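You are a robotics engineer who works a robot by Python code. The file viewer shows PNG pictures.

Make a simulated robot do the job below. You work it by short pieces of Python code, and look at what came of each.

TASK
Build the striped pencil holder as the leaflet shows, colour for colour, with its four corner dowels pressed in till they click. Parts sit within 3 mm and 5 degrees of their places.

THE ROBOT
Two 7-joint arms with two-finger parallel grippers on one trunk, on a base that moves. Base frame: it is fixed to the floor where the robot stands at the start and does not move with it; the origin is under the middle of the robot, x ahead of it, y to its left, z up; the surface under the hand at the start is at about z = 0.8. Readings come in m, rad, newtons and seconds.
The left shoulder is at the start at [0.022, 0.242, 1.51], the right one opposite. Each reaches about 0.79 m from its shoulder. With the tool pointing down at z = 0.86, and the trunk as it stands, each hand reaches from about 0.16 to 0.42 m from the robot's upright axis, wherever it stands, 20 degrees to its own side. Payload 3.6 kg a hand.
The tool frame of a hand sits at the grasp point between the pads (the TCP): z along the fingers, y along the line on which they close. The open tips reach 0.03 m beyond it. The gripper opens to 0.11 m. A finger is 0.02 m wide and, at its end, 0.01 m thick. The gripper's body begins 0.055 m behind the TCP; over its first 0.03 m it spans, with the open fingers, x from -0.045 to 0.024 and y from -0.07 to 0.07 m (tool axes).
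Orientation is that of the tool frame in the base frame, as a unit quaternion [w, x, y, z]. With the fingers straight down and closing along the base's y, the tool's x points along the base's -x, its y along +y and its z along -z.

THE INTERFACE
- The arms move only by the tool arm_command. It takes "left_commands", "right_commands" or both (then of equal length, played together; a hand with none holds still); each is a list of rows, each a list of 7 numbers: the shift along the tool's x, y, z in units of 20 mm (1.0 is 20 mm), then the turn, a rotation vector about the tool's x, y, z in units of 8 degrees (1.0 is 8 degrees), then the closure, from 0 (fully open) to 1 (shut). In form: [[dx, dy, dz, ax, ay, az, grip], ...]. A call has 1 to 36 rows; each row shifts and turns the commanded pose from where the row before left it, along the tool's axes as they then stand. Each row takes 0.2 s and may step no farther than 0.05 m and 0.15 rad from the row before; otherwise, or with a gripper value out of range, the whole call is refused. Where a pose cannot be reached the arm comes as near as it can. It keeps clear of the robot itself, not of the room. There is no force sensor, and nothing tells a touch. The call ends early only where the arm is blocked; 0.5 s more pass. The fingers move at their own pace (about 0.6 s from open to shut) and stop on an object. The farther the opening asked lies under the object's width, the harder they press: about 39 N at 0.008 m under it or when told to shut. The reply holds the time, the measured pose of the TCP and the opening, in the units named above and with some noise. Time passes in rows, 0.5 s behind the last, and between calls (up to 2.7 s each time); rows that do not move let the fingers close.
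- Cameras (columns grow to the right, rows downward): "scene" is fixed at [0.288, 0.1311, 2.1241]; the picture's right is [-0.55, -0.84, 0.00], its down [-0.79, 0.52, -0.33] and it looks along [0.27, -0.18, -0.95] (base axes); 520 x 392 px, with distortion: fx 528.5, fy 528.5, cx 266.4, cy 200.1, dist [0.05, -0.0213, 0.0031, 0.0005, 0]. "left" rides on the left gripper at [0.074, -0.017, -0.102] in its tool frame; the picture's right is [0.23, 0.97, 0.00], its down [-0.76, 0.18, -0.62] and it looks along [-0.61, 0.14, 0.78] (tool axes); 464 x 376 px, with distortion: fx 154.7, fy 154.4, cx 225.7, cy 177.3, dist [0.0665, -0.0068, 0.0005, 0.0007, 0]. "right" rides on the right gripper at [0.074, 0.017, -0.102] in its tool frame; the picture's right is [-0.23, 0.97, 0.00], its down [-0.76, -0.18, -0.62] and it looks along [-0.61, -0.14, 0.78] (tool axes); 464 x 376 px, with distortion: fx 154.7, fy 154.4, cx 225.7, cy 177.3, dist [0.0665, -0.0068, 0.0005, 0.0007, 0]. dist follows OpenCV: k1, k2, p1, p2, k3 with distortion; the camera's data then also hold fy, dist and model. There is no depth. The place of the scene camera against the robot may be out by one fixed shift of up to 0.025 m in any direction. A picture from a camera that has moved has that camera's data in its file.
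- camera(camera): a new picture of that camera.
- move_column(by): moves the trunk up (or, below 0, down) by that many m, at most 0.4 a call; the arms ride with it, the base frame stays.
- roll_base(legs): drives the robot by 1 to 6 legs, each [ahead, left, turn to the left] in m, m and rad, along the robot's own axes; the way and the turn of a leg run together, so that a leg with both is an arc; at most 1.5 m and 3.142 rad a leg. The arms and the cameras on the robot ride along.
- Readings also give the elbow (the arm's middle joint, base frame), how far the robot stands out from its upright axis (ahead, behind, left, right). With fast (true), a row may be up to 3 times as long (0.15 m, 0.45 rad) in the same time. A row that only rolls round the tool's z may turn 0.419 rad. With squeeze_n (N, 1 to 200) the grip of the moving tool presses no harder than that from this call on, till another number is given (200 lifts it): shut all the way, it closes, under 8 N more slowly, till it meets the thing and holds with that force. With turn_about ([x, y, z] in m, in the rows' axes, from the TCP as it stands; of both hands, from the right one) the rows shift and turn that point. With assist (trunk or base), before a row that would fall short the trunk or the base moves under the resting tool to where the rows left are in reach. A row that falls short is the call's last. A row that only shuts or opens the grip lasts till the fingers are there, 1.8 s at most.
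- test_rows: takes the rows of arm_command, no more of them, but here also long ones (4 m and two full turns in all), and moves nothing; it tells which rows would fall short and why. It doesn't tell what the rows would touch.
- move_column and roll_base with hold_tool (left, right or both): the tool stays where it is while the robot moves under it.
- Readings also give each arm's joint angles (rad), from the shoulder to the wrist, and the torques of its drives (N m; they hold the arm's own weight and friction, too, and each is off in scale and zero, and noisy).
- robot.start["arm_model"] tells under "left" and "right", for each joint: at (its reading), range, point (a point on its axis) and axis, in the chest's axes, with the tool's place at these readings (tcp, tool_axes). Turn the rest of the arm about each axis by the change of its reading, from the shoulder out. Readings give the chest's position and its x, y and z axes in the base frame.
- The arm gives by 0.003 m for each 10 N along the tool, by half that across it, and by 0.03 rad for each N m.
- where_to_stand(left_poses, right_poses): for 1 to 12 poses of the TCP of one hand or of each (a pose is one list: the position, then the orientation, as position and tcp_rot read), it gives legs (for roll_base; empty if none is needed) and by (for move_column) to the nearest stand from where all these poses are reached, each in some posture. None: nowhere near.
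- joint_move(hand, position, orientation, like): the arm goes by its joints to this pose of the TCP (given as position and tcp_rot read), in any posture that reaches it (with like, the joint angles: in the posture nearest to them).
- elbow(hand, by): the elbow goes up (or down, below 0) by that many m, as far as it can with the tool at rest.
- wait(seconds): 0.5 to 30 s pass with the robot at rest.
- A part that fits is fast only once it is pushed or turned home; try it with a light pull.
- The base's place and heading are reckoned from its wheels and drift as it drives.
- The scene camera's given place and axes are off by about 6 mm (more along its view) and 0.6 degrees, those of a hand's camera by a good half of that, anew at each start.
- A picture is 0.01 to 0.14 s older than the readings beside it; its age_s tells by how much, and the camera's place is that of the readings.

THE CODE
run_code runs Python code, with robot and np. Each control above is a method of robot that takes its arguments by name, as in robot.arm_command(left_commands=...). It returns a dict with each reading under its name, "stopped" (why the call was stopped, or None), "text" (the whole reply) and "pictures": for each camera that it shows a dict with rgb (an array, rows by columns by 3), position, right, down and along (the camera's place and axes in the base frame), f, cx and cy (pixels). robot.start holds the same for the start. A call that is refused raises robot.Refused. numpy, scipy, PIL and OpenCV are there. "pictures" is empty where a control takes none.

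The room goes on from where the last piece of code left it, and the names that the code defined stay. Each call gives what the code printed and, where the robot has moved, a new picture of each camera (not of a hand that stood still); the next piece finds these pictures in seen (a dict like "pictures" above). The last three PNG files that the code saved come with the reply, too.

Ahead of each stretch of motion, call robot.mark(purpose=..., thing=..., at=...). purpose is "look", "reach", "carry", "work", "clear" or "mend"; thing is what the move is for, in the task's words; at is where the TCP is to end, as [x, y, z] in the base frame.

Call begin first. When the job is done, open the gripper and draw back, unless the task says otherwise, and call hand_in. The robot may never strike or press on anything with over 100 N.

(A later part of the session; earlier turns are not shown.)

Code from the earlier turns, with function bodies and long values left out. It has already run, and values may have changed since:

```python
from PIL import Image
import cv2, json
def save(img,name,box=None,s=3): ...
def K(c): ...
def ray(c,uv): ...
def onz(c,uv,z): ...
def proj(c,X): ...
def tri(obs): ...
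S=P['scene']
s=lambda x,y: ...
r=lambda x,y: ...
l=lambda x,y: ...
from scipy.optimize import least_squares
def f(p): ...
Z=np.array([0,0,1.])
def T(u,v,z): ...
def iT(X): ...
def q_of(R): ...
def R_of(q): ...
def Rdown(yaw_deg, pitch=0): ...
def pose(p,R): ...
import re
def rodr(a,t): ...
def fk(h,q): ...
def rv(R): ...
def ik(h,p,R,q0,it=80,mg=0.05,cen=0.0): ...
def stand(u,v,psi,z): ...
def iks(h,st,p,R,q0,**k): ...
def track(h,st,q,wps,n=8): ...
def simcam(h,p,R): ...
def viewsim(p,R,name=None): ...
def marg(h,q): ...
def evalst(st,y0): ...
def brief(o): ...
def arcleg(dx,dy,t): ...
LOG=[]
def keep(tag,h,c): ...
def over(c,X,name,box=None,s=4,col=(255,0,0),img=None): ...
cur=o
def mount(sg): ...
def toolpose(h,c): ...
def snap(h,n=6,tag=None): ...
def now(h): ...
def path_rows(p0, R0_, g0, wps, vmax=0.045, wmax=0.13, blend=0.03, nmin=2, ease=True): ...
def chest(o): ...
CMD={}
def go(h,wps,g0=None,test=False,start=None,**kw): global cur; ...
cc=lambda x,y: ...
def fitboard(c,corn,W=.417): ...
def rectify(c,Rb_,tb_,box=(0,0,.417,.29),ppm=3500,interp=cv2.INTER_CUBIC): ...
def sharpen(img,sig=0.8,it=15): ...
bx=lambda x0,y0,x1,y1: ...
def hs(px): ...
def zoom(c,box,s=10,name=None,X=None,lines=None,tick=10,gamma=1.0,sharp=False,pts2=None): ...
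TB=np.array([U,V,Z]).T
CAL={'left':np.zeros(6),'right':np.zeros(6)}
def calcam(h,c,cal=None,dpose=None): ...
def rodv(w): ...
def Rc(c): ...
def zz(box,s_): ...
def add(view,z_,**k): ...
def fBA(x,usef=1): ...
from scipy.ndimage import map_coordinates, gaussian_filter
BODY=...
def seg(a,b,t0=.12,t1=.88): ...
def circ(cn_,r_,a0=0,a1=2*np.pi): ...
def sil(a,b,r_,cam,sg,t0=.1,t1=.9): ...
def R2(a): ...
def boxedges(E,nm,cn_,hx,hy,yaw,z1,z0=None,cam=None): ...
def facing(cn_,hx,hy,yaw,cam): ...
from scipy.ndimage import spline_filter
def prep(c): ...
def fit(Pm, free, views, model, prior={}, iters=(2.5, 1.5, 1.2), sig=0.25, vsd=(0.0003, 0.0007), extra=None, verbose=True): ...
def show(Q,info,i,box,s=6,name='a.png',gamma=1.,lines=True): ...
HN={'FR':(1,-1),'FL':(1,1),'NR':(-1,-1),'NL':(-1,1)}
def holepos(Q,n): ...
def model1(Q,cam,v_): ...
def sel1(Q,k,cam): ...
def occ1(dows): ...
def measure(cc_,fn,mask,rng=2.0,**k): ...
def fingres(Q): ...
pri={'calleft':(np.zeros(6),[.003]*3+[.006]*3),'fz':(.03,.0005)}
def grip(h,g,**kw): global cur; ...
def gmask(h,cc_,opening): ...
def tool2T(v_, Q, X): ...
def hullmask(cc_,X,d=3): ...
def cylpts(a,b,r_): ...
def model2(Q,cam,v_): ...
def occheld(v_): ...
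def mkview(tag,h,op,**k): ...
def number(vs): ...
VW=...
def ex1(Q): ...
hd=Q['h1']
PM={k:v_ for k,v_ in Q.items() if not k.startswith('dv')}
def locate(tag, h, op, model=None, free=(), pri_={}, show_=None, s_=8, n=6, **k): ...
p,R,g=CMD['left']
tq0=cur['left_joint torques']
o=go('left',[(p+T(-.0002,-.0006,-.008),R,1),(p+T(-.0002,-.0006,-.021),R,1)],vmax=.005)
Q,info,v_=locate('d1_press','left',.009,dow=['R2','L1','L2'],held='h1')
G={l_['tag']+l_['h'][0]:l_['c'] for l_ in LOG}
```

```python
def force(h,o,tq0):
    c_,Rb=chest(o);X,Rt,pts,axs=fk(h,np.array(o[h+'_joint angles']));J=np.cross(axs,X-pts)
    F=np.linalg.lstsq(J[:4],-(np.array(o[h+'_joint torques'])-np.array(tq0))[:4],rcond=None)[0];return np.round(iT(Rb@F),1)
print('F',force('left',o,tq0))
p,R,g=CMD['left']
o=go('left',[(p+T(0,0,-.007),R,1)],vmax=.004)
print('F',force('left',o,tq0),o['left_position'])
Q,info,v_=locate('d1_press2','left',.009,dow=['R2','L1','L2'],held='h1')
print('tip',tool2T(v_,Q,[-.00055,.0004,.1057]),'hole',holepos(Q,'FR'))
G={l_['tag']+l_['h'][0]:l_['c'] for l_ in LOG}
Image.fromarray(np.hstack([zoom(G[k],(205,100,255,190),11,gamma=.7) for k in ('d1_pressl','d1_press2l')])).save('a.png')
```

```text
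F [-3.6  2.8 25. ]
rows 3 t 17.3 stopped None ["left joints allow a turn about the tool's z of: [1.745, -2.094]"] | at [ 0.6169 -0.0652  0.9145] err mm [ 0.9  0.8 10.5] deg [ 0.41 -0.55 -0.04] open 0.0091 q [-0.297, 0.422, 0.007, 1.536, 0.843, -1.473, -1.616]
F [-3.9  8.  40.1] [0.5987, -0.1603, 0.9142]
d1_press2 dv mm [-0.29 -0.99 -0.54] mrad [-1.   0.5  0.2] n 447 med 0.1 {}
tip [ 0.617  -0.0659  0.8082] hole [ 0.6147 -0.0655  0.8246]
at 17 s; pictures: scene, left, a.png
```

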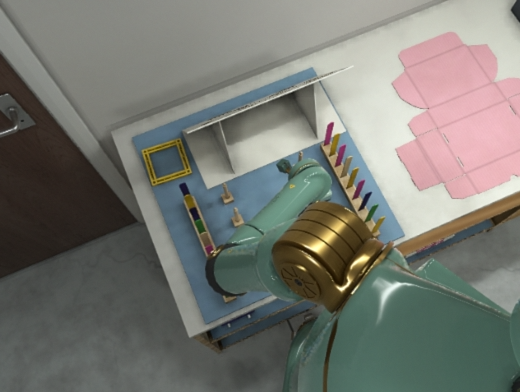

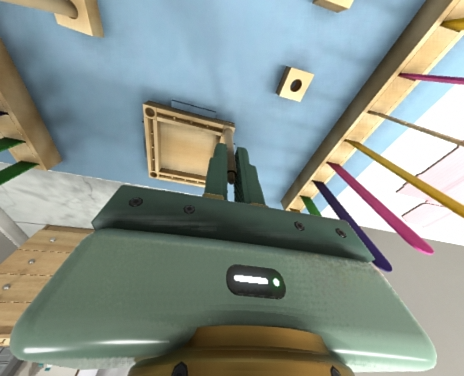

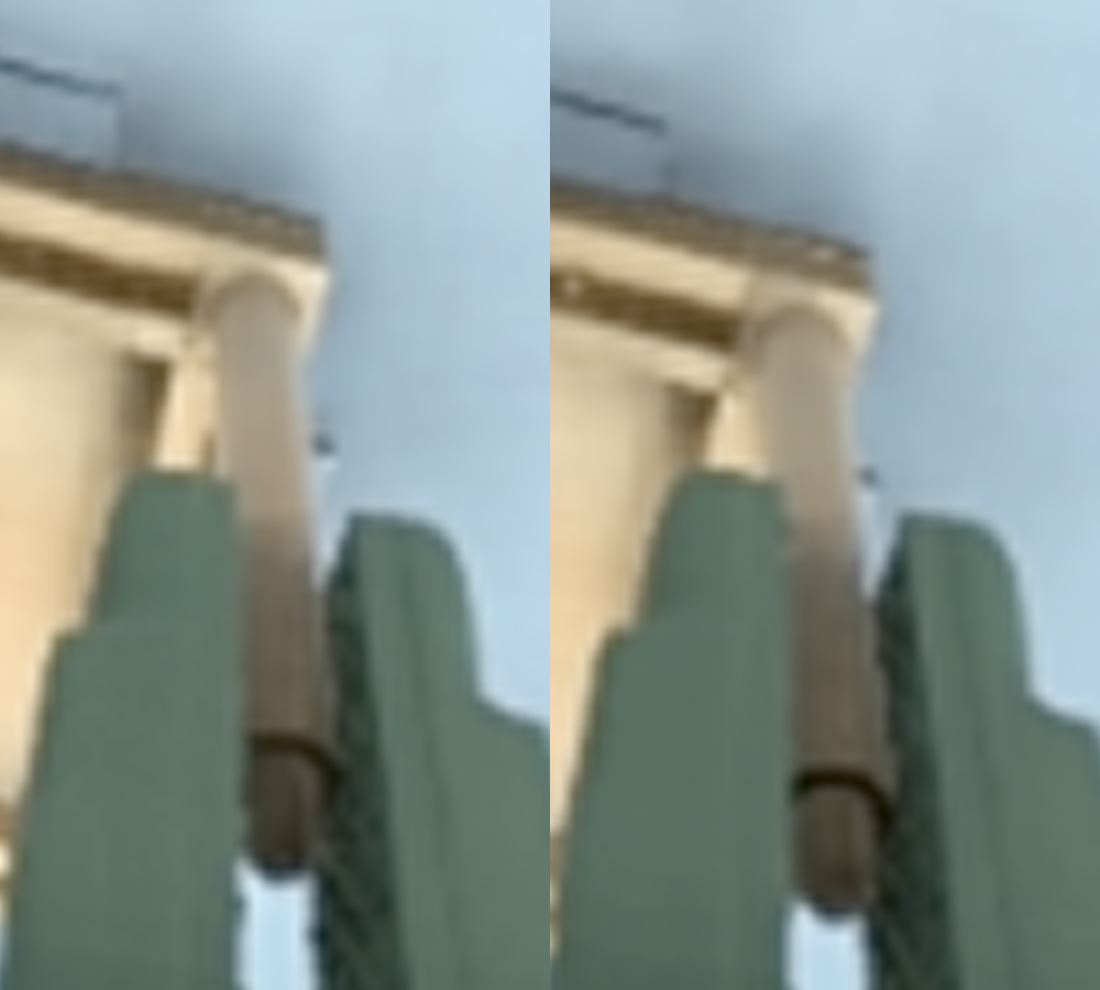

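```python
p,R,g=CMD['left']
o=go('left',[(p+T(-.0005,0,.0105),R,1),(p+T(-.0005,0,.0135),R,1)],vmax=.005)
print('F',force('left',o,tq0),o['left_position'])
Q,info,v_=locate('d1_pull','left',.009,free=['zb','base'],dow=['R2','L1','L2'],held='h1')
print('tcp',tool2T(v_,Q,[0,0,0]))
G={l_['tag']+l_['h'][0]:l_['c'] for l_ in LOG}
Image.fromarray(np.hstack([zoom(G[k],(135,85,255,190),6,gamma=.7) for k in ('d1_press2l','d1_pulll')])).save('a.png')
```

```text
rows 4 t 18.4 stopped None ["left joints allow a turn about the tool's z of: [1.745, -1.92]"] | at [ 0.6154 -0.0648  0.918 ] err mm [-0.1  1.2  0.5] deg [-0.03 -0.47 -0.  ] open 0.0087 q [-0.316, 0.426, 0.01, 1.567, 0.848, -1.48, -1.604]
F [-0.   0.   0.7] [0.5965, -0.1589, 0.9164]
d1_pull dv mm [-0.58 -0.42 -0.73] mrad [ 0.5  0.4 -0.1] n 404 med 0.09 {'zb': np.float64(814.29), 'base': array([561.92, -12.09, -13.72])}
tcp [ 0.6148 -0.0652  0.9173]
at 18 s; pictures: scene, left, a.png
```

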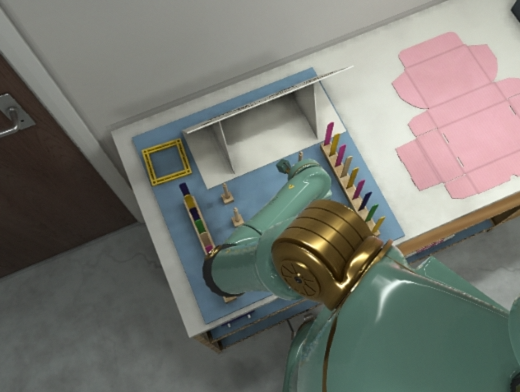

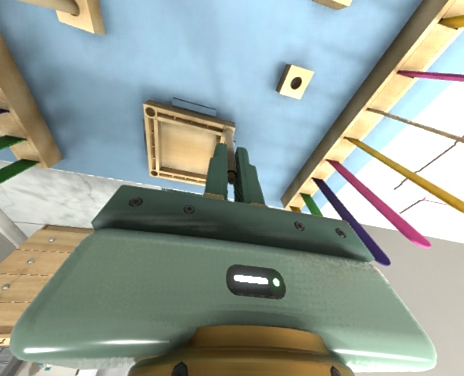

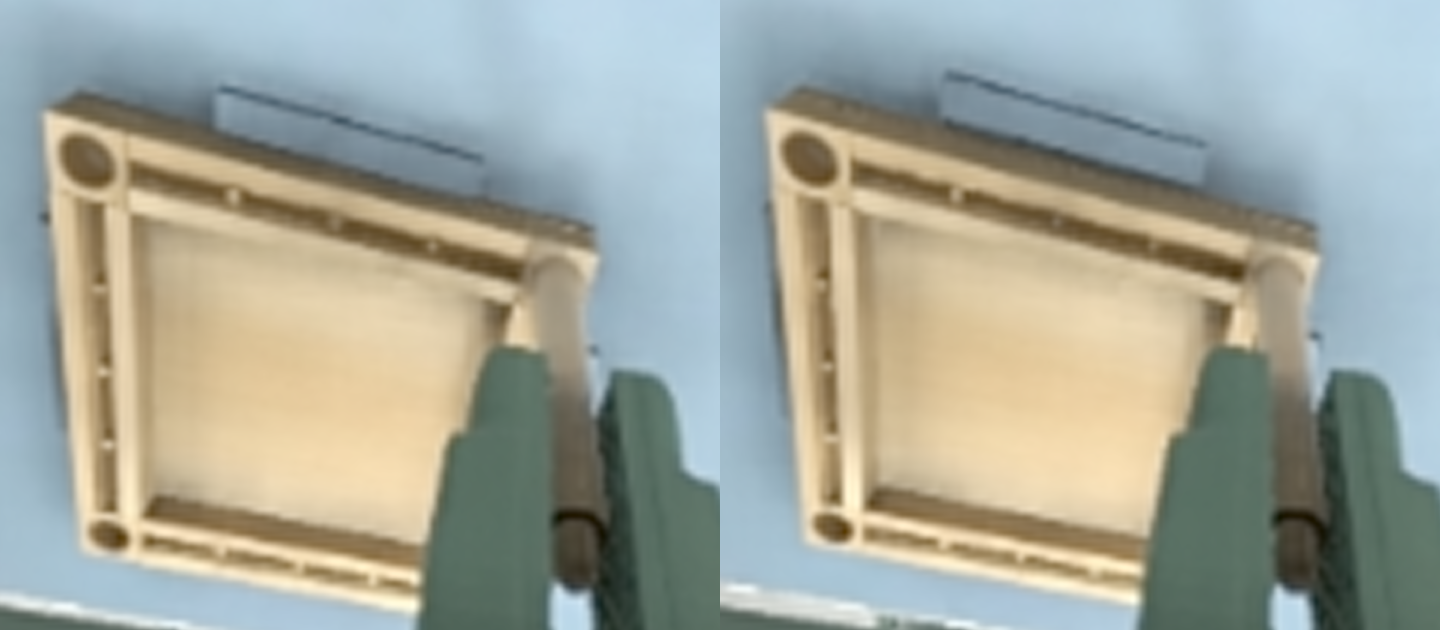

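```python
cc_=info['cams'][0];pt,Rt=cc_['tool'];cc0=calcam('left',G['d1_pulll'])
def toolhit(cc_,uv,ax,val):
    o_,d=ray(cc_,uv);pt,Rt=cc_['tool'];o_=Rt.T@(o_-pt);d=Rt.T@d;return o_+d*(val-o_[ax])/d[ax]
for uv in [(121,185),(338,217),(92,224),(374,259),(97,230),(60,270),(12,340),(20,358),(436,355),(425,372),(200,328),(325,335),(130,372)]:
    print(uv,toolhit(cc0,uv,2,-.055),toolhit(cc0,uv,0,.024),toolhit(cc0,uv,0,.015))
zoom(cc0,(0,120,464,376),3,'a.png',gamma=.7);save(S['rgb'],'b.png',(350,110,470,240),8)
```

```text
(121, 185) [ 0.0231 -0.0537 -0.055 ] [ 0.024  -0.0531 -0.0558] [ 0.015  -0.0586 -0.0475]
(338, 217) [ 0.0252  0.0472 -0.055 ] [ 0.024   0.0489 -0.0538] [ 0.015   0.0612 -0.045 ]
(92, 224) [-0.0084 -0.0717 -0.055 ] [ 0.024  -0.0524 -0.0739] [ 0.015  -0.0578 -0.0686]
(374, 259) [-0.0068  0.0958 -0.055 ] [ 0.024   0.0519 -0.0733] [ 0.015   0.0647 -0.068 ]
(97, 230) [-0.0137 -0.0707 -0.055 ] [ 0.024  -0.05   -0.0757] [ 0.015  -0.0549 -0.0708]
(60, 270) [-0.0698 -0.1051 -0.055 ] [ 0.024  -0.0514 -0.0866] [ 0.015  -0.0565 -0.0836]
(12, 340) [-0.3475 -0.2552 -0.055 ] [ 0.024  -0.0503 -0.0981] [ 0.015  -0.0552 -0.097 ]
(20, 358) [-0.5943 -0.3505 -0.055 ] [ 0.024  -0.0471 -0.1003] [ 0.015  -0.0515 -0.0996]
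(436, 355) [-0.3315  0.5315 -0.055 ] [ 0.024   0.0485 -0.0978] [ 0.015   0.0607 -0.0967]
(425, 372) [-0.7287  0.9597 -0.055 ] [ 0.024   0.0414 -0.1009] [ 0.015   0.0523 -0.1004]
(200, 328) [-0.2647  0.0181 -0.055 ] [ 0.024  -0.0157 -0.0966] [ 0.015  -0.0146 -0.0953]
(325, 335) [-0.2522  0.2248 -0.055 ] [ 0.024   0.0171 -0.0963] [ 0.015   0.0239 -0.095 ]
(130, 372) [-1.4855 -0.2145 -0.055 ] [ 0.024  -0.0281 -0.1024] [ 0.015  -0.0292 -0.1021]
at 18 s; pictures: a.png, b.png
```

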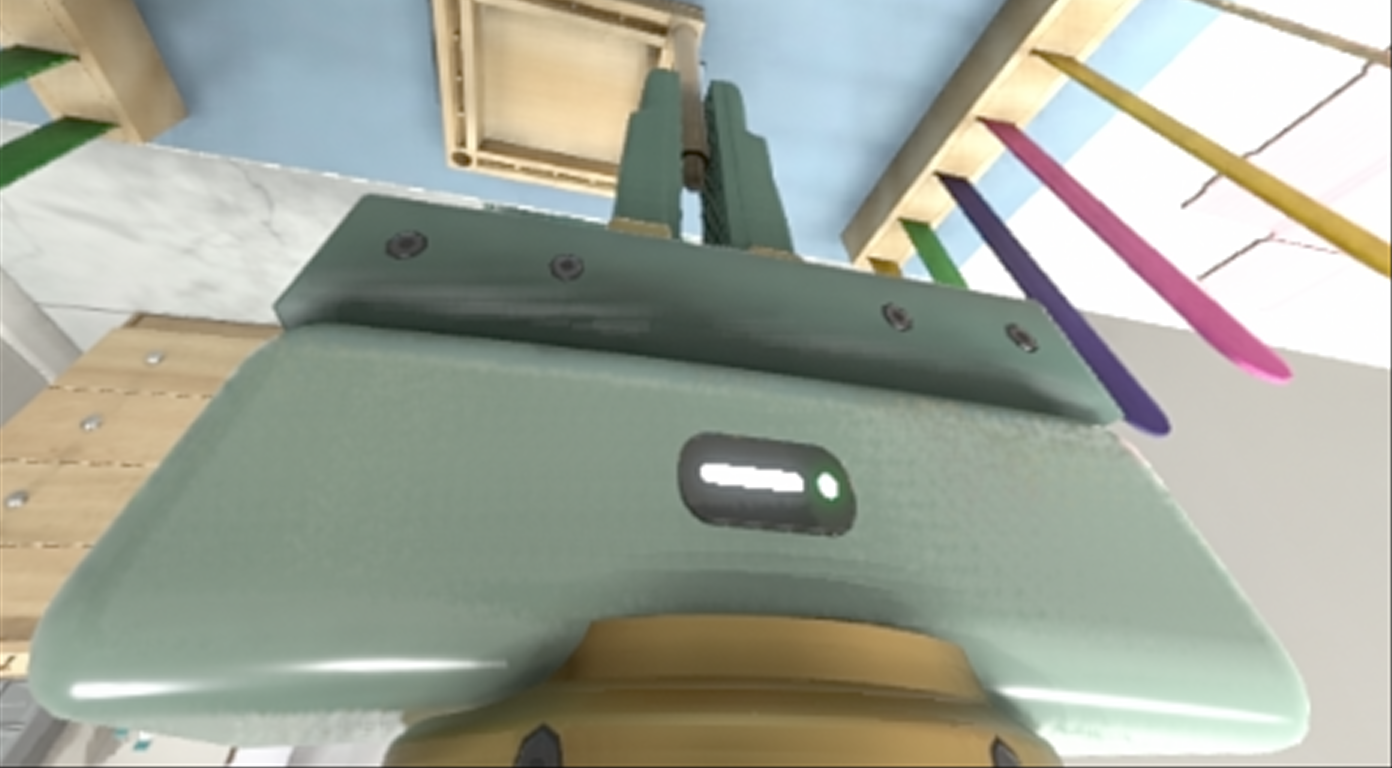

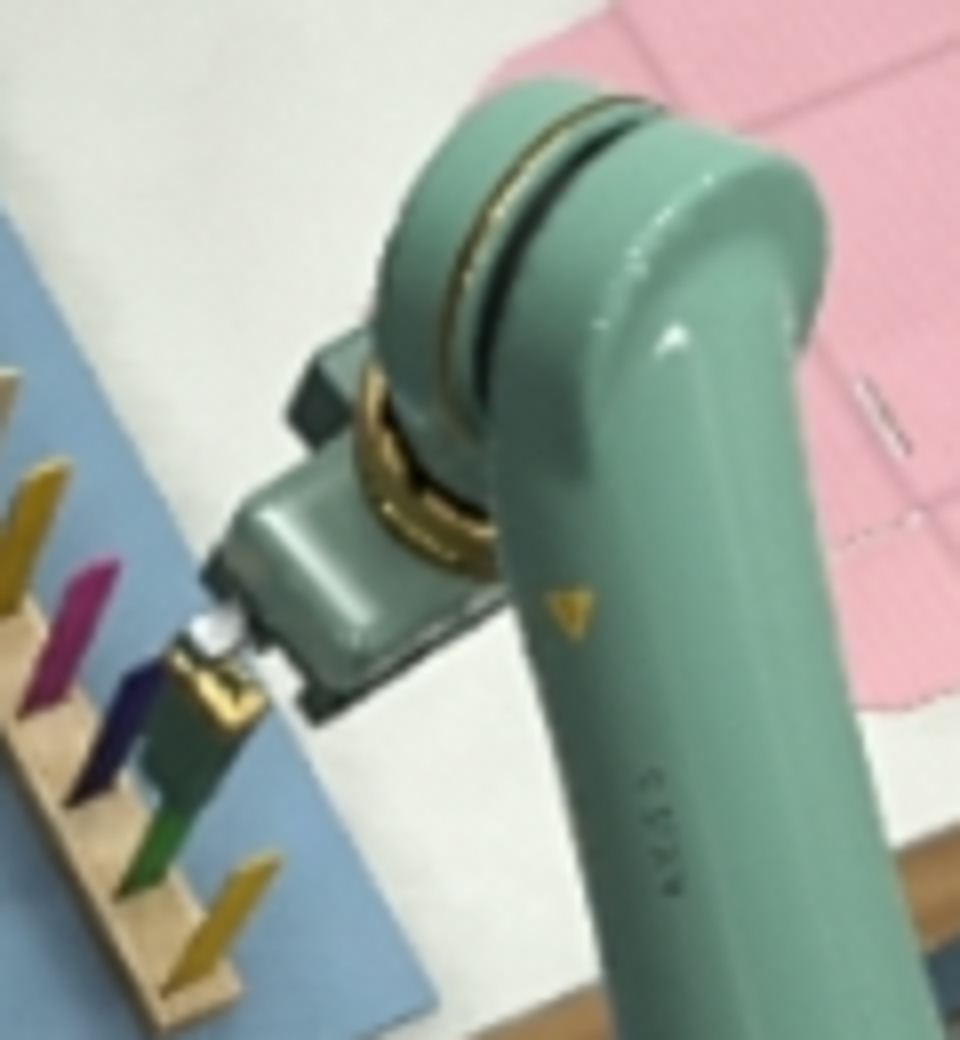

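```python
def path_rows(p0,R0_,g0,wps,vmax=0.045,wmax=0.14,ease=True,nmin=1):
    rows=[];p,R,g=np.array(p0),R0_,g0
    for j,w in enumerate(wps):
        p1,R1,g1=np.array(w[0]),w[1],w[2];v_=w[3] if len(w)>3 else vmax;wv=rv(R.T@R1)
        L=max(np.linalg.norm(p1-p)/v_,np.linalg.norm(wv)/wmax);n=max(w[4] if len(w)>4 else 1,int(np.ceil(L-1e-6)))
        ws=np.ones(n)
        if ease and L>2.0 and j==len(wps)-1 and v_>.015: ws=np.r_[np.ones(int(np.ceil(L-.5))),.5]
        pa,Ra,ga=p,R,g
        for f_ in np.cumsum(ws)/ws.sum():
            pn=pa+(p1-pa)*f_;Rn=Ra@rodv(wv*f_);gn=ga+(g1-ga)*f_
            rows.append([float(x) for x in np.r_[R.T@(pn-p)/0.02,rv(R.T@Rn)/np.radians(8),np.clip(gn,0,1)]]);p,R,g=pn,Rn,gn
    return rows
def go(h,wps,test=False,quiet=False,**kw):
    global cur
    pk={k:kw.pop(k) for k in ('vmax','wmax','ease') if k in kw}
    p,R,g=CMD[h];rows=path_rows(p,R,g,wps,**pk)
    if test: return len(rows),robot.test_rows(**{h+'_commands':rows})['text']
    o=robot.arm_command(**{h+'_commands':rows},**kw);cur=o;CMD[h]=tuple(wps[-1][:3]);pm,Rm=now(h)
    extra=[l_ for l_ in o['text'].split('\n') if not re.match(r'^(time_s|left_|right_|trunk travel|robot x|stands out|chest |left joints allow|right joints allow)',l_)]
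    print(h,'rows',len(rows),'t',o['time_s'],'stop',o['stopped'],extra,'at',iT(pm),'err',np.round(iT(pm-wps[-1][0])*1000,1),'deg',np.round(np.degrees(iT(rv(Rm@wps[-1][1].T))),2),'open',o[h+'_opening'],'q',np.round(o[h+'_joint angles'],2))
    if o['stopped'] or any('reach' in l_ or 'block' in l_ for l_ in extra): raise RuntimeError(o['text'])
    return o
p,R,g=CMD['left'];pd=p+T(.001,0,-.004)
robot.mark(purpose='clear',thing='first corner dowel',at=[float(x) for x in pd+T(0,0,.06)])
o=go('left',[(pd,R,1,.003)]);print(force('left',o,tq0))
o=grip('left',.72)
t2=np.r_[PM['stR2']*.3+PM['topR2']*.7]
wp=[(pd+T(0,0,.06),R,.72,.03),(T(.69,-.10,.98),Rdown(-135),.72),(T(t2[0],t2[1],.97),Rdown(-90),.72),(T(t2[0],t2[1],.9115),Rdown(-90),.72,.022)]
print(go('left',wp,test=True))
robot.mark(purpose='reach',thing='second corner dowel',at=[float(x) for x in wp[-1][0]])
o=go('left',wp)
Q,info,v_=locate('d2_pre','left',.031,dow=['R2','L1','L2'])
print('tcp',tool2T(v_,Q,[0,0,0]),tool2T(v_,Q,[0,0,.087]),PM['topR2'],PM['stR2'])
show(Q,info,0,(60,0,400,220),4,'a.png');
```

```text
left rows 2 t 19.0 stop None [] at [ 0.6158 -0.0642  0.9142] err [-0.8  1.8  0.7] deg [ 0.25 -0.24  0.  ] open 0.0087 q [-0.31  0.43  0.01  1.55  0.85 -1.48 -1.61]
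[-3.6  3.4  9.6]
grip 0.72 open 0.0306 stopped None t 19.6
(18, 'every row is in reach')
left rows 18 t 24.2 stop None [] at [ 0.7475 -0.124   0.9117] err [-2.4  0.9  0.2] deg [ 0.08  0.04 -0.15] open 0.0306 q [ 0.21  0.34  0.31  0.92  0.69 -1.47 -0.51]
d2_pre dv mm [-0.07  0.3  -0.37] mrad [-2.7  0.6 -0.8] n 263 med 0.15 {}
tcp [ 0.7474 -0.1237  0.9113] [ 0.7473 -0.1238  0.8243] [ 0.7499 -0.1252] [ 0.75   -0.1244]
at 24 s; pictures: scene, left, a.png
```

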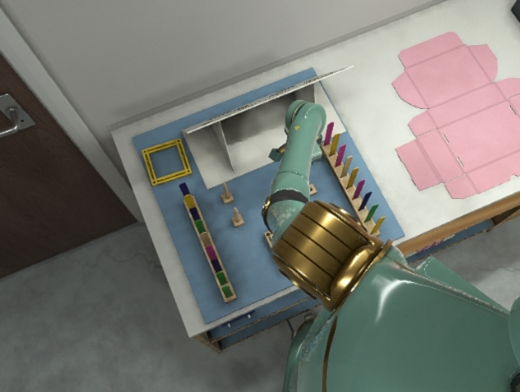

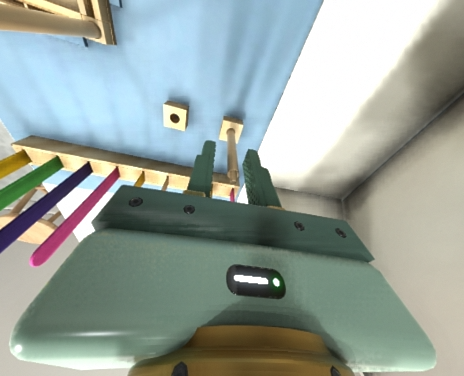

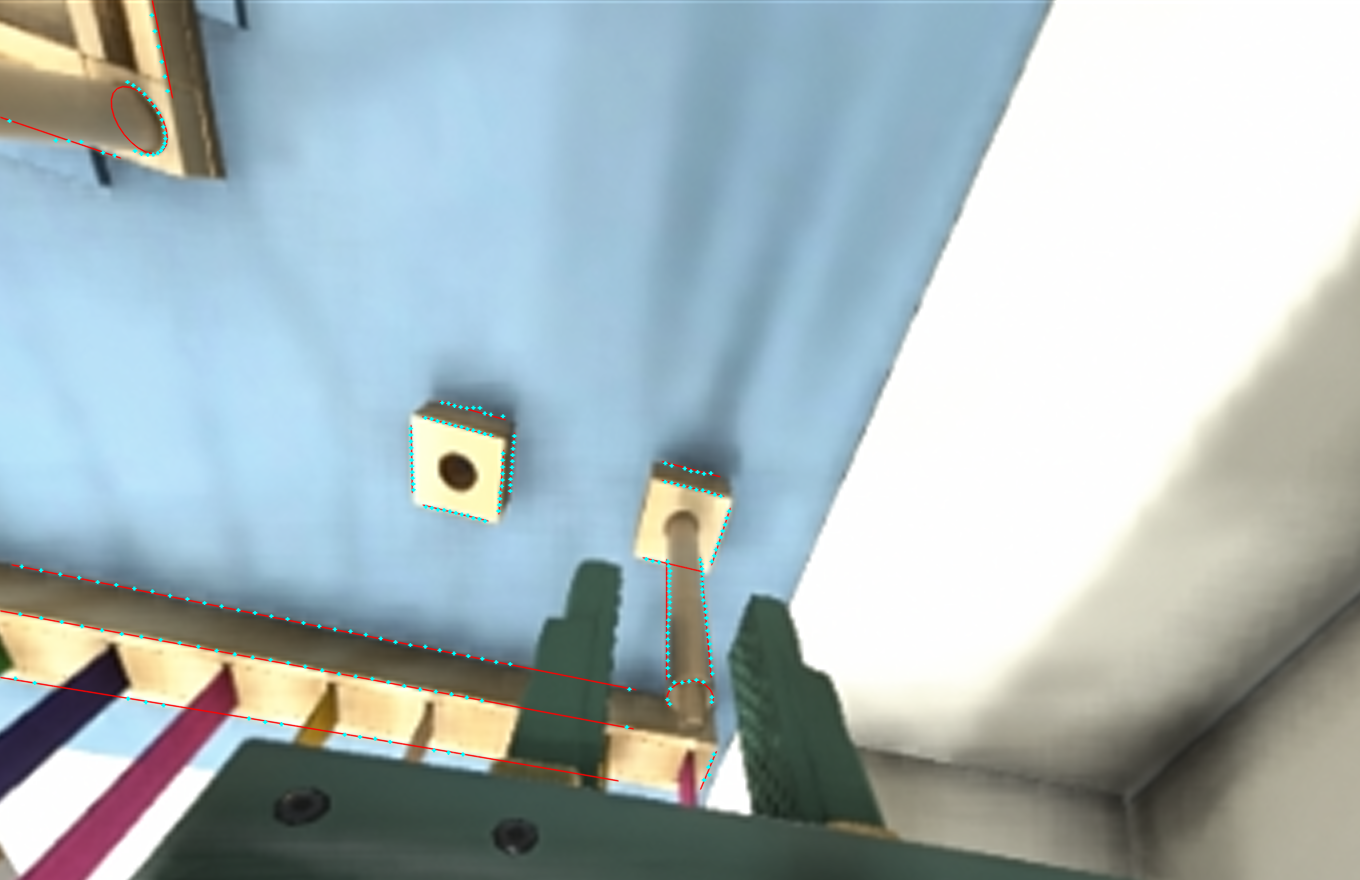

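```python
p,R,g=CMD['left'];CMD['left']=(p+T(-.0012,.001,0),R,g)
PLACED=['FR'];PM['zsh2']=np.array(.9185);PM['rp']=np.array(.003)
for n in HN: PM['lean'+n]=np.zeros(2)
def model2(Q,cam,v_):
    E=model1(Q,cam,v_)
    for n in v_.get('placed',[]):
        a=holepos(Q,n);t_=np.r_[a[:2]+Q['lean'+n],Q['zsh2']];an=np.arctan2(t_[1]-cam[1],t_[0]-cam[0])
        E['hole'+n]=circ(a,Q['hr'],an+2.0,an+2*np.pi-2.0)
        E['!hole'+n]=E.pop('hole'+n) if False else E['hole'+n]
        del E['!hole'+n]
        for sg in (-1,1): E['pd%s%d'%(n,sg)]=sil(a,t_,Q['rd'],cam,sg,.15,.92)
        E['psh'+n]=circ(t_,Q['rd'],an+1.2,an+2*np.pi-1.2)
    if 'held' in v_:
        hd=Q[v_['held']];a=tool2T(v_,Q,[hd[0],hd[1],.085]);b=tool2T(v_,Q,[hd[2],hd[3],.0])
        for sg in (-1,1): E['!held%d'%sg]=sil(a,b,Q['rd'],cam,sg,.0,.55)
    return E
def T2tool(v_,Q,X):
    p,R=v_['c']['tool'];d=Q.get('dv%d'%v_.get('i',-1))
    if d is not None: p=p+d[:3];R=rodv(d[3:])@R
    return (np.array(X)@TB.T-p)@R
def take_dowel(k,dn,left,off):
    p,R,g=CMD['left']
    o=go('left',[(p+T(off[0],off[1],0),R,g),(p+T(off[0],off[1],0),R,1,.01,1)]) if False else None
    rows=path_rows(p,R,g,[(p+T(off[0],off[1],0),R,g)])+[[0,0,0,0,0,0,1]]
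    o=robot.arm_command(left_commands=rows);CMD['left']=(p+T(off[0],off[1],0),R,1);print('open',o['left_opening'])
    assert .006<o['left_opening']<.012
    PM['h%d'%k]=np.zeros(4)
    Q,info,v_=locate('d%d_grip'%k,'left',.009,dow=left,placed=list(PLACED),held='h%d'%k)
    tip=T2tool(v_,Q,np.r_[PM['st'+dn],PM['zm']]);print('tip in tool',tip*1000)
    PM['h%d'%k]=np.array([tip[0],tip[1],tip[0],0]);return tip
def over_hole(k,hn,left,tip,R,via=[]):
    p,R0_,g=CMD['left'];hp_=holepos(PM,hn);pt=T(*hp_)-R@tip
    robot.mark(purpose='carry',thing=['','first','second','third','fourth'][k]+' corner dowel',at=[float(x) for x in pt-Z*.012])
    o=go('left',[(p+Z*.024,R0_,1,.012),(p+Z*.034,R0_,1,.02)]+via+[(pt+Z*.017,R,1,.04),(pt+Z*.003,R,1,.007)])
    Q,info,v_=locate('d%d_mouth'%k,'left',.009,free=['base'],dow=left,placed=list(PLACED),held='h%d'%k)
    d=holepos(Q,hn)-tool2T(v_,Q,tip);print('hole - tip mm',d*1000);PM['base']=Q['base'];return d,Q,info,o
tip=take_dowel(2,'R2',['L1','L2'],(.0025,-.0009))
d,Q,info,o=over_hole(2,'FL',['L1','L2'],tip,Rdown(-90))
show(Q,info,0,(110,20,310,200),6,'a.png');
```

```text
open 0.0089
d2_grip dv mm [-1.16  0.46 -0.26] mrad [-3.   2.2 -0.8] n 282 med 0.14 {}
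tip in tool [  0.7965   0.4401 103.4267]
left rows 11 t 27.6 stop None [] at [0.6156 0.0293 0.9302] err [-0.1  0.3 -0.8] deg [ 0.11  0.06 -0.11] open 0.0087 q [-0.47  0.13  0.48  1.69  0.8  -1.59 -0.46]
d2_mouth dv mm [-1.06 -2.13  0.28] mrad [0.  0.3 0.3] n 264 med 0.1 {'base': array([566.6 , -17.07, -14.27])}
hole - tip mm [ 0.1096  1.7477 -2.4654]
at 28 s; pictures: scene, left, a.png
```

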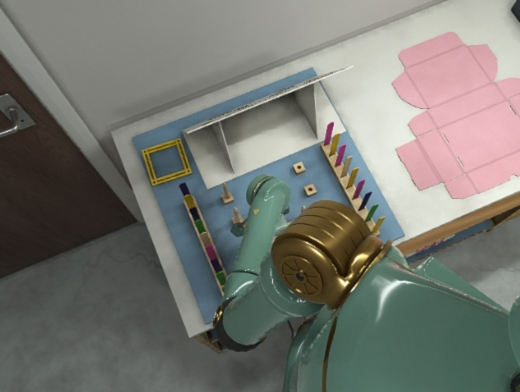

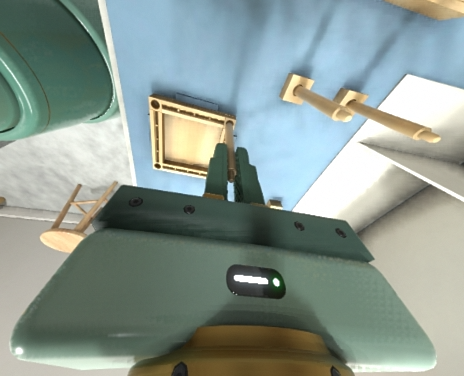

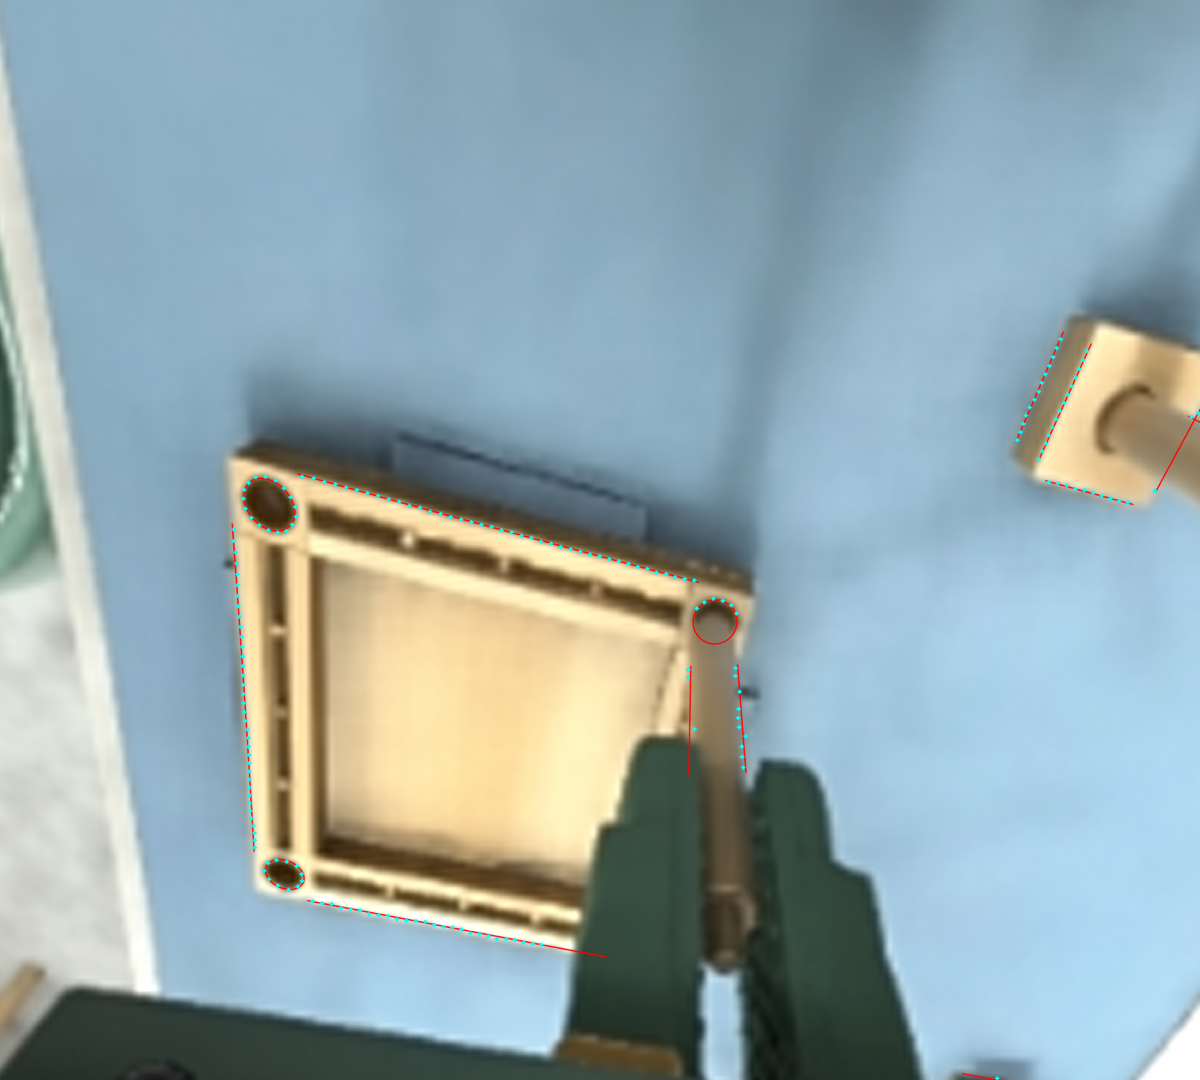

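```python
def basevshand(c1,c2):
    # image shift of the base's rim between two pictures from the same hand (px)
    a=np.asarray(c1['rgb'],np.float32).mean(2);b=np.asarray(c2['rgb'],np.float32).mean(2);out=[]
    return a,b
def press_dowel(k,hn,left,tip,d,over=.009):
    p,R,g=CMD['left'];tq=cur['left_joint torques'];p1=p+T(d[0],d[1],0);zseat=d[2]-.0113
    robot.mark(purpose='work',thing=['','first','second','third','fourth'][k]+' corner dowel',at=[float(x) for x in p1+Z*zseat])
    o=go('left',[(p1+Z*(d[2]*.4),R,1),(p1+Z*(d[2]-.004),R,1,.004),(p1+Z*(zseat-over),R,1,.005)]);print('F',force('left',o,tq))
    Q,info,v_=locate('d%d_press'%k,'left',.009,free=['base'],dow=left,placed=list(PLACED),held='h%d'%k)
    dd=holepos(Q,hn)-tool2T(v_,Q,tip);print('hole - tip mm',dd*1000);PM['base']=Q['base']
    if dd[2]<.009: return None
    ex=dd[2]-.0113
    o=go('left',[(p1+Z*(zseat-max(ex,0)),R,1,.006),(p1+Z*(zseat-max(ex,0)+.003),R,1,.004)]);print('F',force('left',o,tq))
    c2=snap('left',6,'d%d_pull'%k);c1=v_['c'];print('hand rose',(toolpose('left',c2)[0]-toolpose('left',c1)[0])[2]*1000)
    Image.fromarray(np.hstack([zoom(x,(135,80,315,190),4.2,gamma=.8) for x in (c1,c2)])).save('a.png')
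    a,b=[np.asarray(x['rgb'],np.float32) for x in (c1,c2)]
    zoom(dict(rgb=np.clip(128+(b-a)*1.5,0,255)),(100,20,400,220),4,'b.png')
    return p1+Z*(zseat-max(ex,0))
pseat=press_dowel(2,'FL',['L1','L2'],tip,d)
```

```text
left rows 7 t 29.2 stop None [] at [0.6152 0.0292 0.9156] err [-0.6 -1.5  7.3] deg [ 0.21 -0.28 -0.12] open 0.0087 q [-0.46  0.14  0.47  1.62  0.77 -1.52 -0.49]
F [-1.5  1.7 25.6]
d2_press dv mm [-0.72 -0.57  0.63] mrad [ 1.   1.1 -1. ] n 381 med 0.17 {'base': array([566.39, -17.32, -17.5 ])}
hole - tip mm [-0.4172 -0.4433 11.8081]
left rows 3 t 30.1 stop None [] at [0.6149 0.0301 0.92  ] err [-1.  -0.7  0.2] deg [ 0.07 -0.15 -0.06] open 0.0087 q [-0.47  0.14  0.47  1.65  0.78 -1.53 -0.48]
F [ 1.5  0.  -0.7]
hand rose 4.351053843659636
at 30 s; pictures: scene, left, a.png, b.png
```

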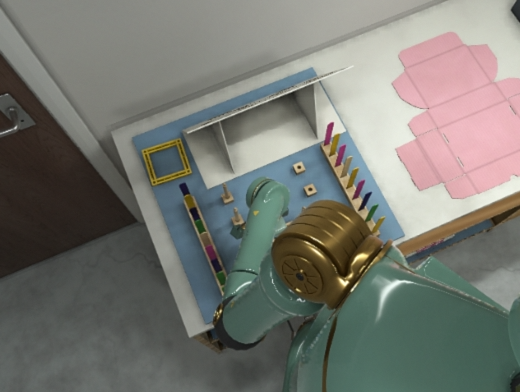

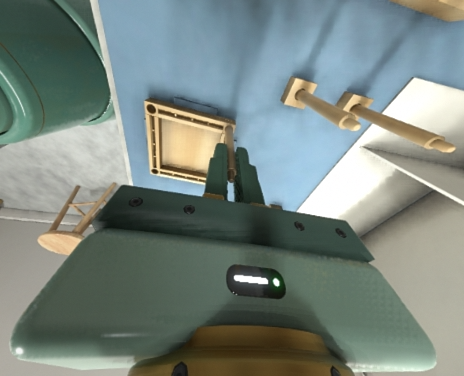

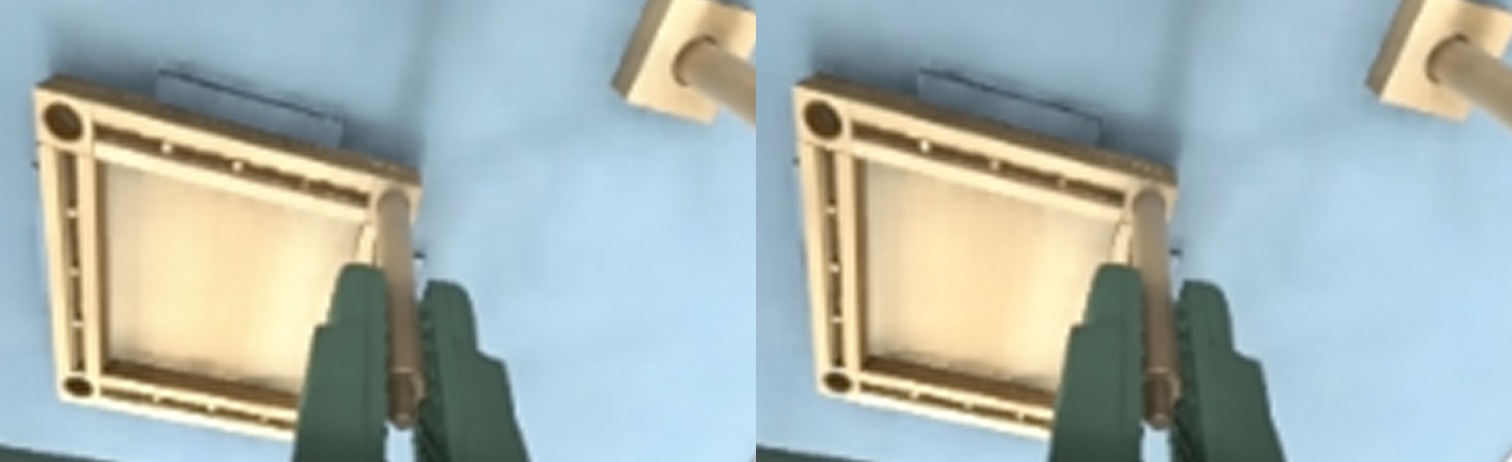

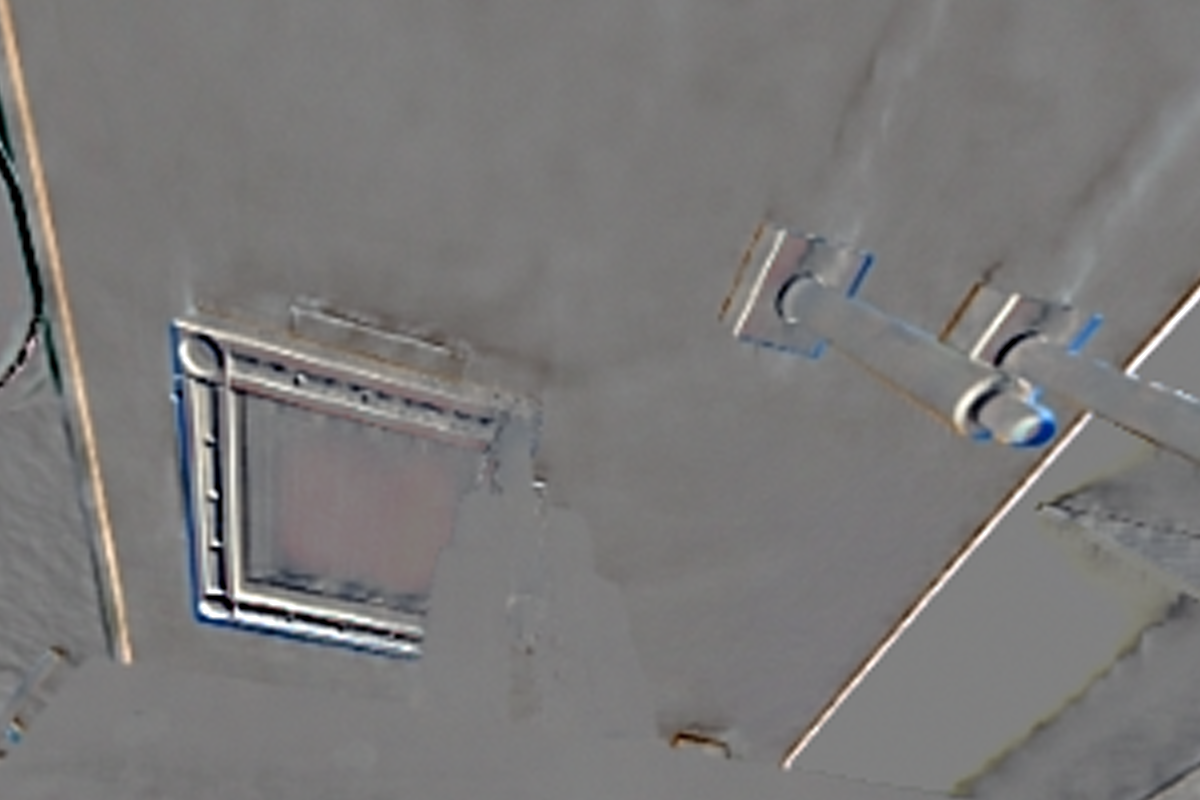

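```python
def modelB(Q,cam,v_):
    E=model2(Q,cam,v_);E={k:f for k,f in E.items() if k.startswith('base') or k.startswith('hole')}
    return E
def modelF(Q,cam,v_):
    E=model2(Q,cam,v_);E={k:f for k,f in E.items() if k[:2] in('st','dw','sh','rk')}
    return E
def pullcheck(k,hn,left):
    for tag in ('d%d_press'%k,'d%d_pull'%k):
        v_=number([mkview(tag,'left',.009,dow=left,placed=list(PLACED),held='h%d'%k)])
        Q,info=fit(PM,[],v_,modelB,{},iters=(2.5,1.5,1.2,1.0),vsd=(.01,.03),verbose=False)
        print(tag,'hole in tool',np.round(T2tool(v_[0],Q,holepos(Q,hn))*1000,2),'opposite',np.round(T2tool(v_[0],Q,holepos(Q,{'FR':'NL','NL':'FR','FL':'NR','NR':'FL'}[hn]))*1000,2),'sd',np.round(info['sd']['dv0']*1000,2),len(info['rs'][0]),np.median(np.abs(info['rs'][0])).round(2))
        Q,info=fit(PM,[],v_,modelF,{},iters=(2.5,1.5,1.2),vsd=(.0015,.002),verbose=False)
        print('     tcp',tool2T(v_[0],Q,[0,0,0]),len(info['rs'][0]))
pullcheck(2,'FL',['L1','L2']);PLACED=[];pullcheck(1,'FR',['R2','L1','L2']);PLACED=['FR']
G={l_['tag']+l_['h'][0]:l_['c'] for l_ in LOG}
Image.fromarray(np.hstack([zoom(G[k],(185,95,250,190),11,gamma=.8) for k in ('d2_pressl','d2_pulll')])).save('a.png')
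```

```text
d2_press hole in tool [ 0.67  0.27 90.91] opposite [-93.31 -96.46  90.32] sd [0.93 0.59 1.41 8.1  6.72 3.42] 132 0.1
     tcp [0.6144 0.0287 0.9164] 234
d2_pull hole in tool [-1.83 -1.3  99.1 ] opposite [-94.99 -98.82  99.47] sd [1.06 0.62 1.65 8.57 7.22 3.74] 122 0.09
     tcp [0.6145 0.0288 0.9192] 230
d1_press hole in tool [-0.03  0.03 94.01] opposite [-94.34 -96.37  94.15] sd [0.6  0.95 1.42 6.65 8.05 3.42] 132 0.08
     tcp [ 0.6152 -0.0659  0.919 ] 289
d1_pull hole in tool [-2.4  -0.01 90.52] opposite [-96.18 -96.92  91.99] sd [0.55 0.97 1.51 6.7  8.12 3.63] 130 0.1
     tcp [ 0.6148 -0.0652  0.9173] 268
at 30 s; pictures: a.png
```

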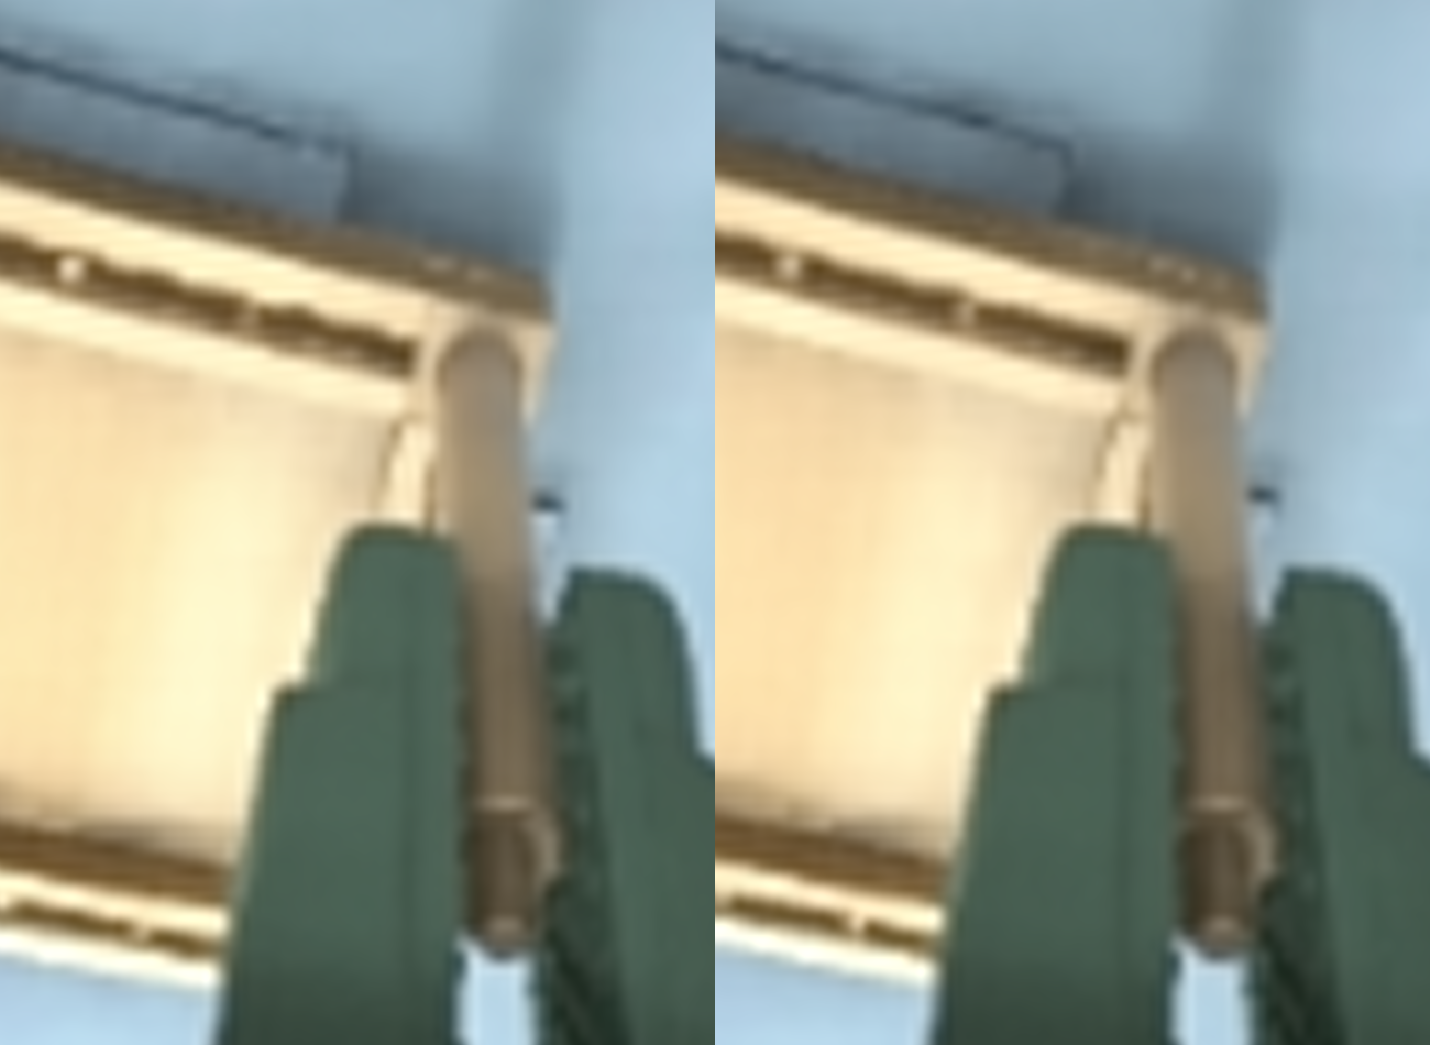

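```python
def basemotion(tag1,tag2,hn,k,h='left'):
    v1=number([mkview(tag1,h,.009,dow=[],placed=list(PLACED),held='h%d'%k)]);c2=mkview(tag2,h,.009)['c']
    Q,info=fit(PM,[],v1,modelB,{},iters=(2.5,1.5,1.2),vsd=(.0015,.002),verbose=False);cc_=info['cams'][0]
    g_=np.arange(-.057,.0571,.001);a,b=np.meshgrid(g_,g_);m=np.maximum(abs(a),abs(b))>.040
    X=(np.stack([a[m],b[m],0*a[m]],1)@R2(Q['base'][2]).T+np.r_[Q['base'][:2],Q['zb']])@TB.T
    mask=cv2.dilate(gmask(h,cc_,.009)|v1[0]['occ'](Q,cc_),np.ones((3,3),np.uint8))
    for n in PLACED: mask|=hullmask(cc_,cylpts(holepos(Q,n)+[0,0,.008],holepos(Q,n)+[0,0,.105],.005),5)
    q=proj(cc_,X);ok=mask[np.round(q[:,1]).astype(int),np.round(q[:,0]).astype(int)]==0;X=X[ok];q=q[ok]
    def hp_(c): im=np.asarray(c['rgb'],float)[...,0];return gaussian_filter(im,.6)-gaussian_filter(im,2.5)
    A=map_coordinates(hp_(v1[0]['c']),[q[:,1],q[:,0]],order=3);B=spline_filter(hp_(c2));H=holepos(Q,hn)@TB.T
    def f(x):
        q2=proj(cc_,(X-H)@rodv(x[3:6]*.01).T+H+x[:3]*.001);return np.r_[(map_coordinates(B,[q2[:,1],q2[:,0]],order=3,prefilter=False)*x[6]-A)/10,x[:2]/.3]
    o=least_squares(f,np.r_[np.zeros(6),1.],loss='soft_l1',diff_step=None)
    print(tag1,'->',tag2,'base corner moved against hand mm',np.round(iT(o.x[:3]),2),'tilt deg',np.round(np.degrees(iT(o.x[3:6]*.01)),2),'rms',np.sqrt(np.mean(o.fun**2)).round(3),np.sqrt(np.mean(f(np.r_[np.zeros(6),1.])**2)).round(3))
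    return o.x
basemotion('d2_press','d2_pull','FL',2);basemotion('d2_mouth','d2_press','FL',2) if False else None
PLACED=[];basemotion('d1_press2','d1_pull','FR',1);basemotion('d1_press','d1_press2','FR',1);PLACED=['FR']
```

```text
d2_press -> d2_pull base corner moved against hand mm [-0.04 -0.21 -0.73] tilt deg [ 0.19 -1.32  0.02] rms 0.6 2.955
d1_press2 -> d1_pull base corner moved against hand mm [-0.18 -0.5  -0.66] tilt deg [ 0.14 -1.55 -0.36] rms 0.575 2.644
d1_press -> d1_press2 base corner moved against hand mm [ 2.33 -2.13  1.62] tilt deg [-1.85  1.87  0.97] rms 2.09 5.461
at 30 s; pictures: none, as the robot has not moved
```

```python
def ortho(cc_,cen,half,z,ppm=8000,yaw=0,gamma=1.):
    g_=np.arange(-half,half,1/ppm);a,b=np.meshgrid(g_,g_)   # up = +u, left = +v
    X=(np.stack([-b.ravel(),-a.ravel(),0*a.ravel()],1)@R2(yaw).T+[cen[0],cen[1],z])@TB.T
    uv=proj(cc_,X).astype(np.float32).reshape(a.shape+(2,))
    return ((np.clip(cv2.remap(np.asarray(cc_['rgb'],np.float32),uv[...,0],uv[...,1],cv2.INTER_CUBIC),0,255)/255)**gamma*255).astype(np.uint8)
ims=[]
for tag,pl,k in (('d1_press',[],1),('d2_mouth',['FR'],2)):
    v1=number([mkview(tag,'left',.009,dow=[],placed=pl,held='h%d'%k)])
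    Q,info=fit(PM,[],v1,modelB,{},iters=(2.5,1.5,1.2),vsd=(.0015,.002),verbose=False)
    ims.append(ortho(info['cams'][0],Q['base'],.06,Q['zb'],6000,Q['base'][2]));print(iT(info['cams'][0]['position'])-np.r_[Q['base'][:2],Q['zb']])
Image.fromarray(np.hstack(ims)).save('a.png')
```

```text
[ 0.1224 -0.0278  0.1986]
[0.0265 0.1197 0.2101]
at 30 s; pictures: a.png
```

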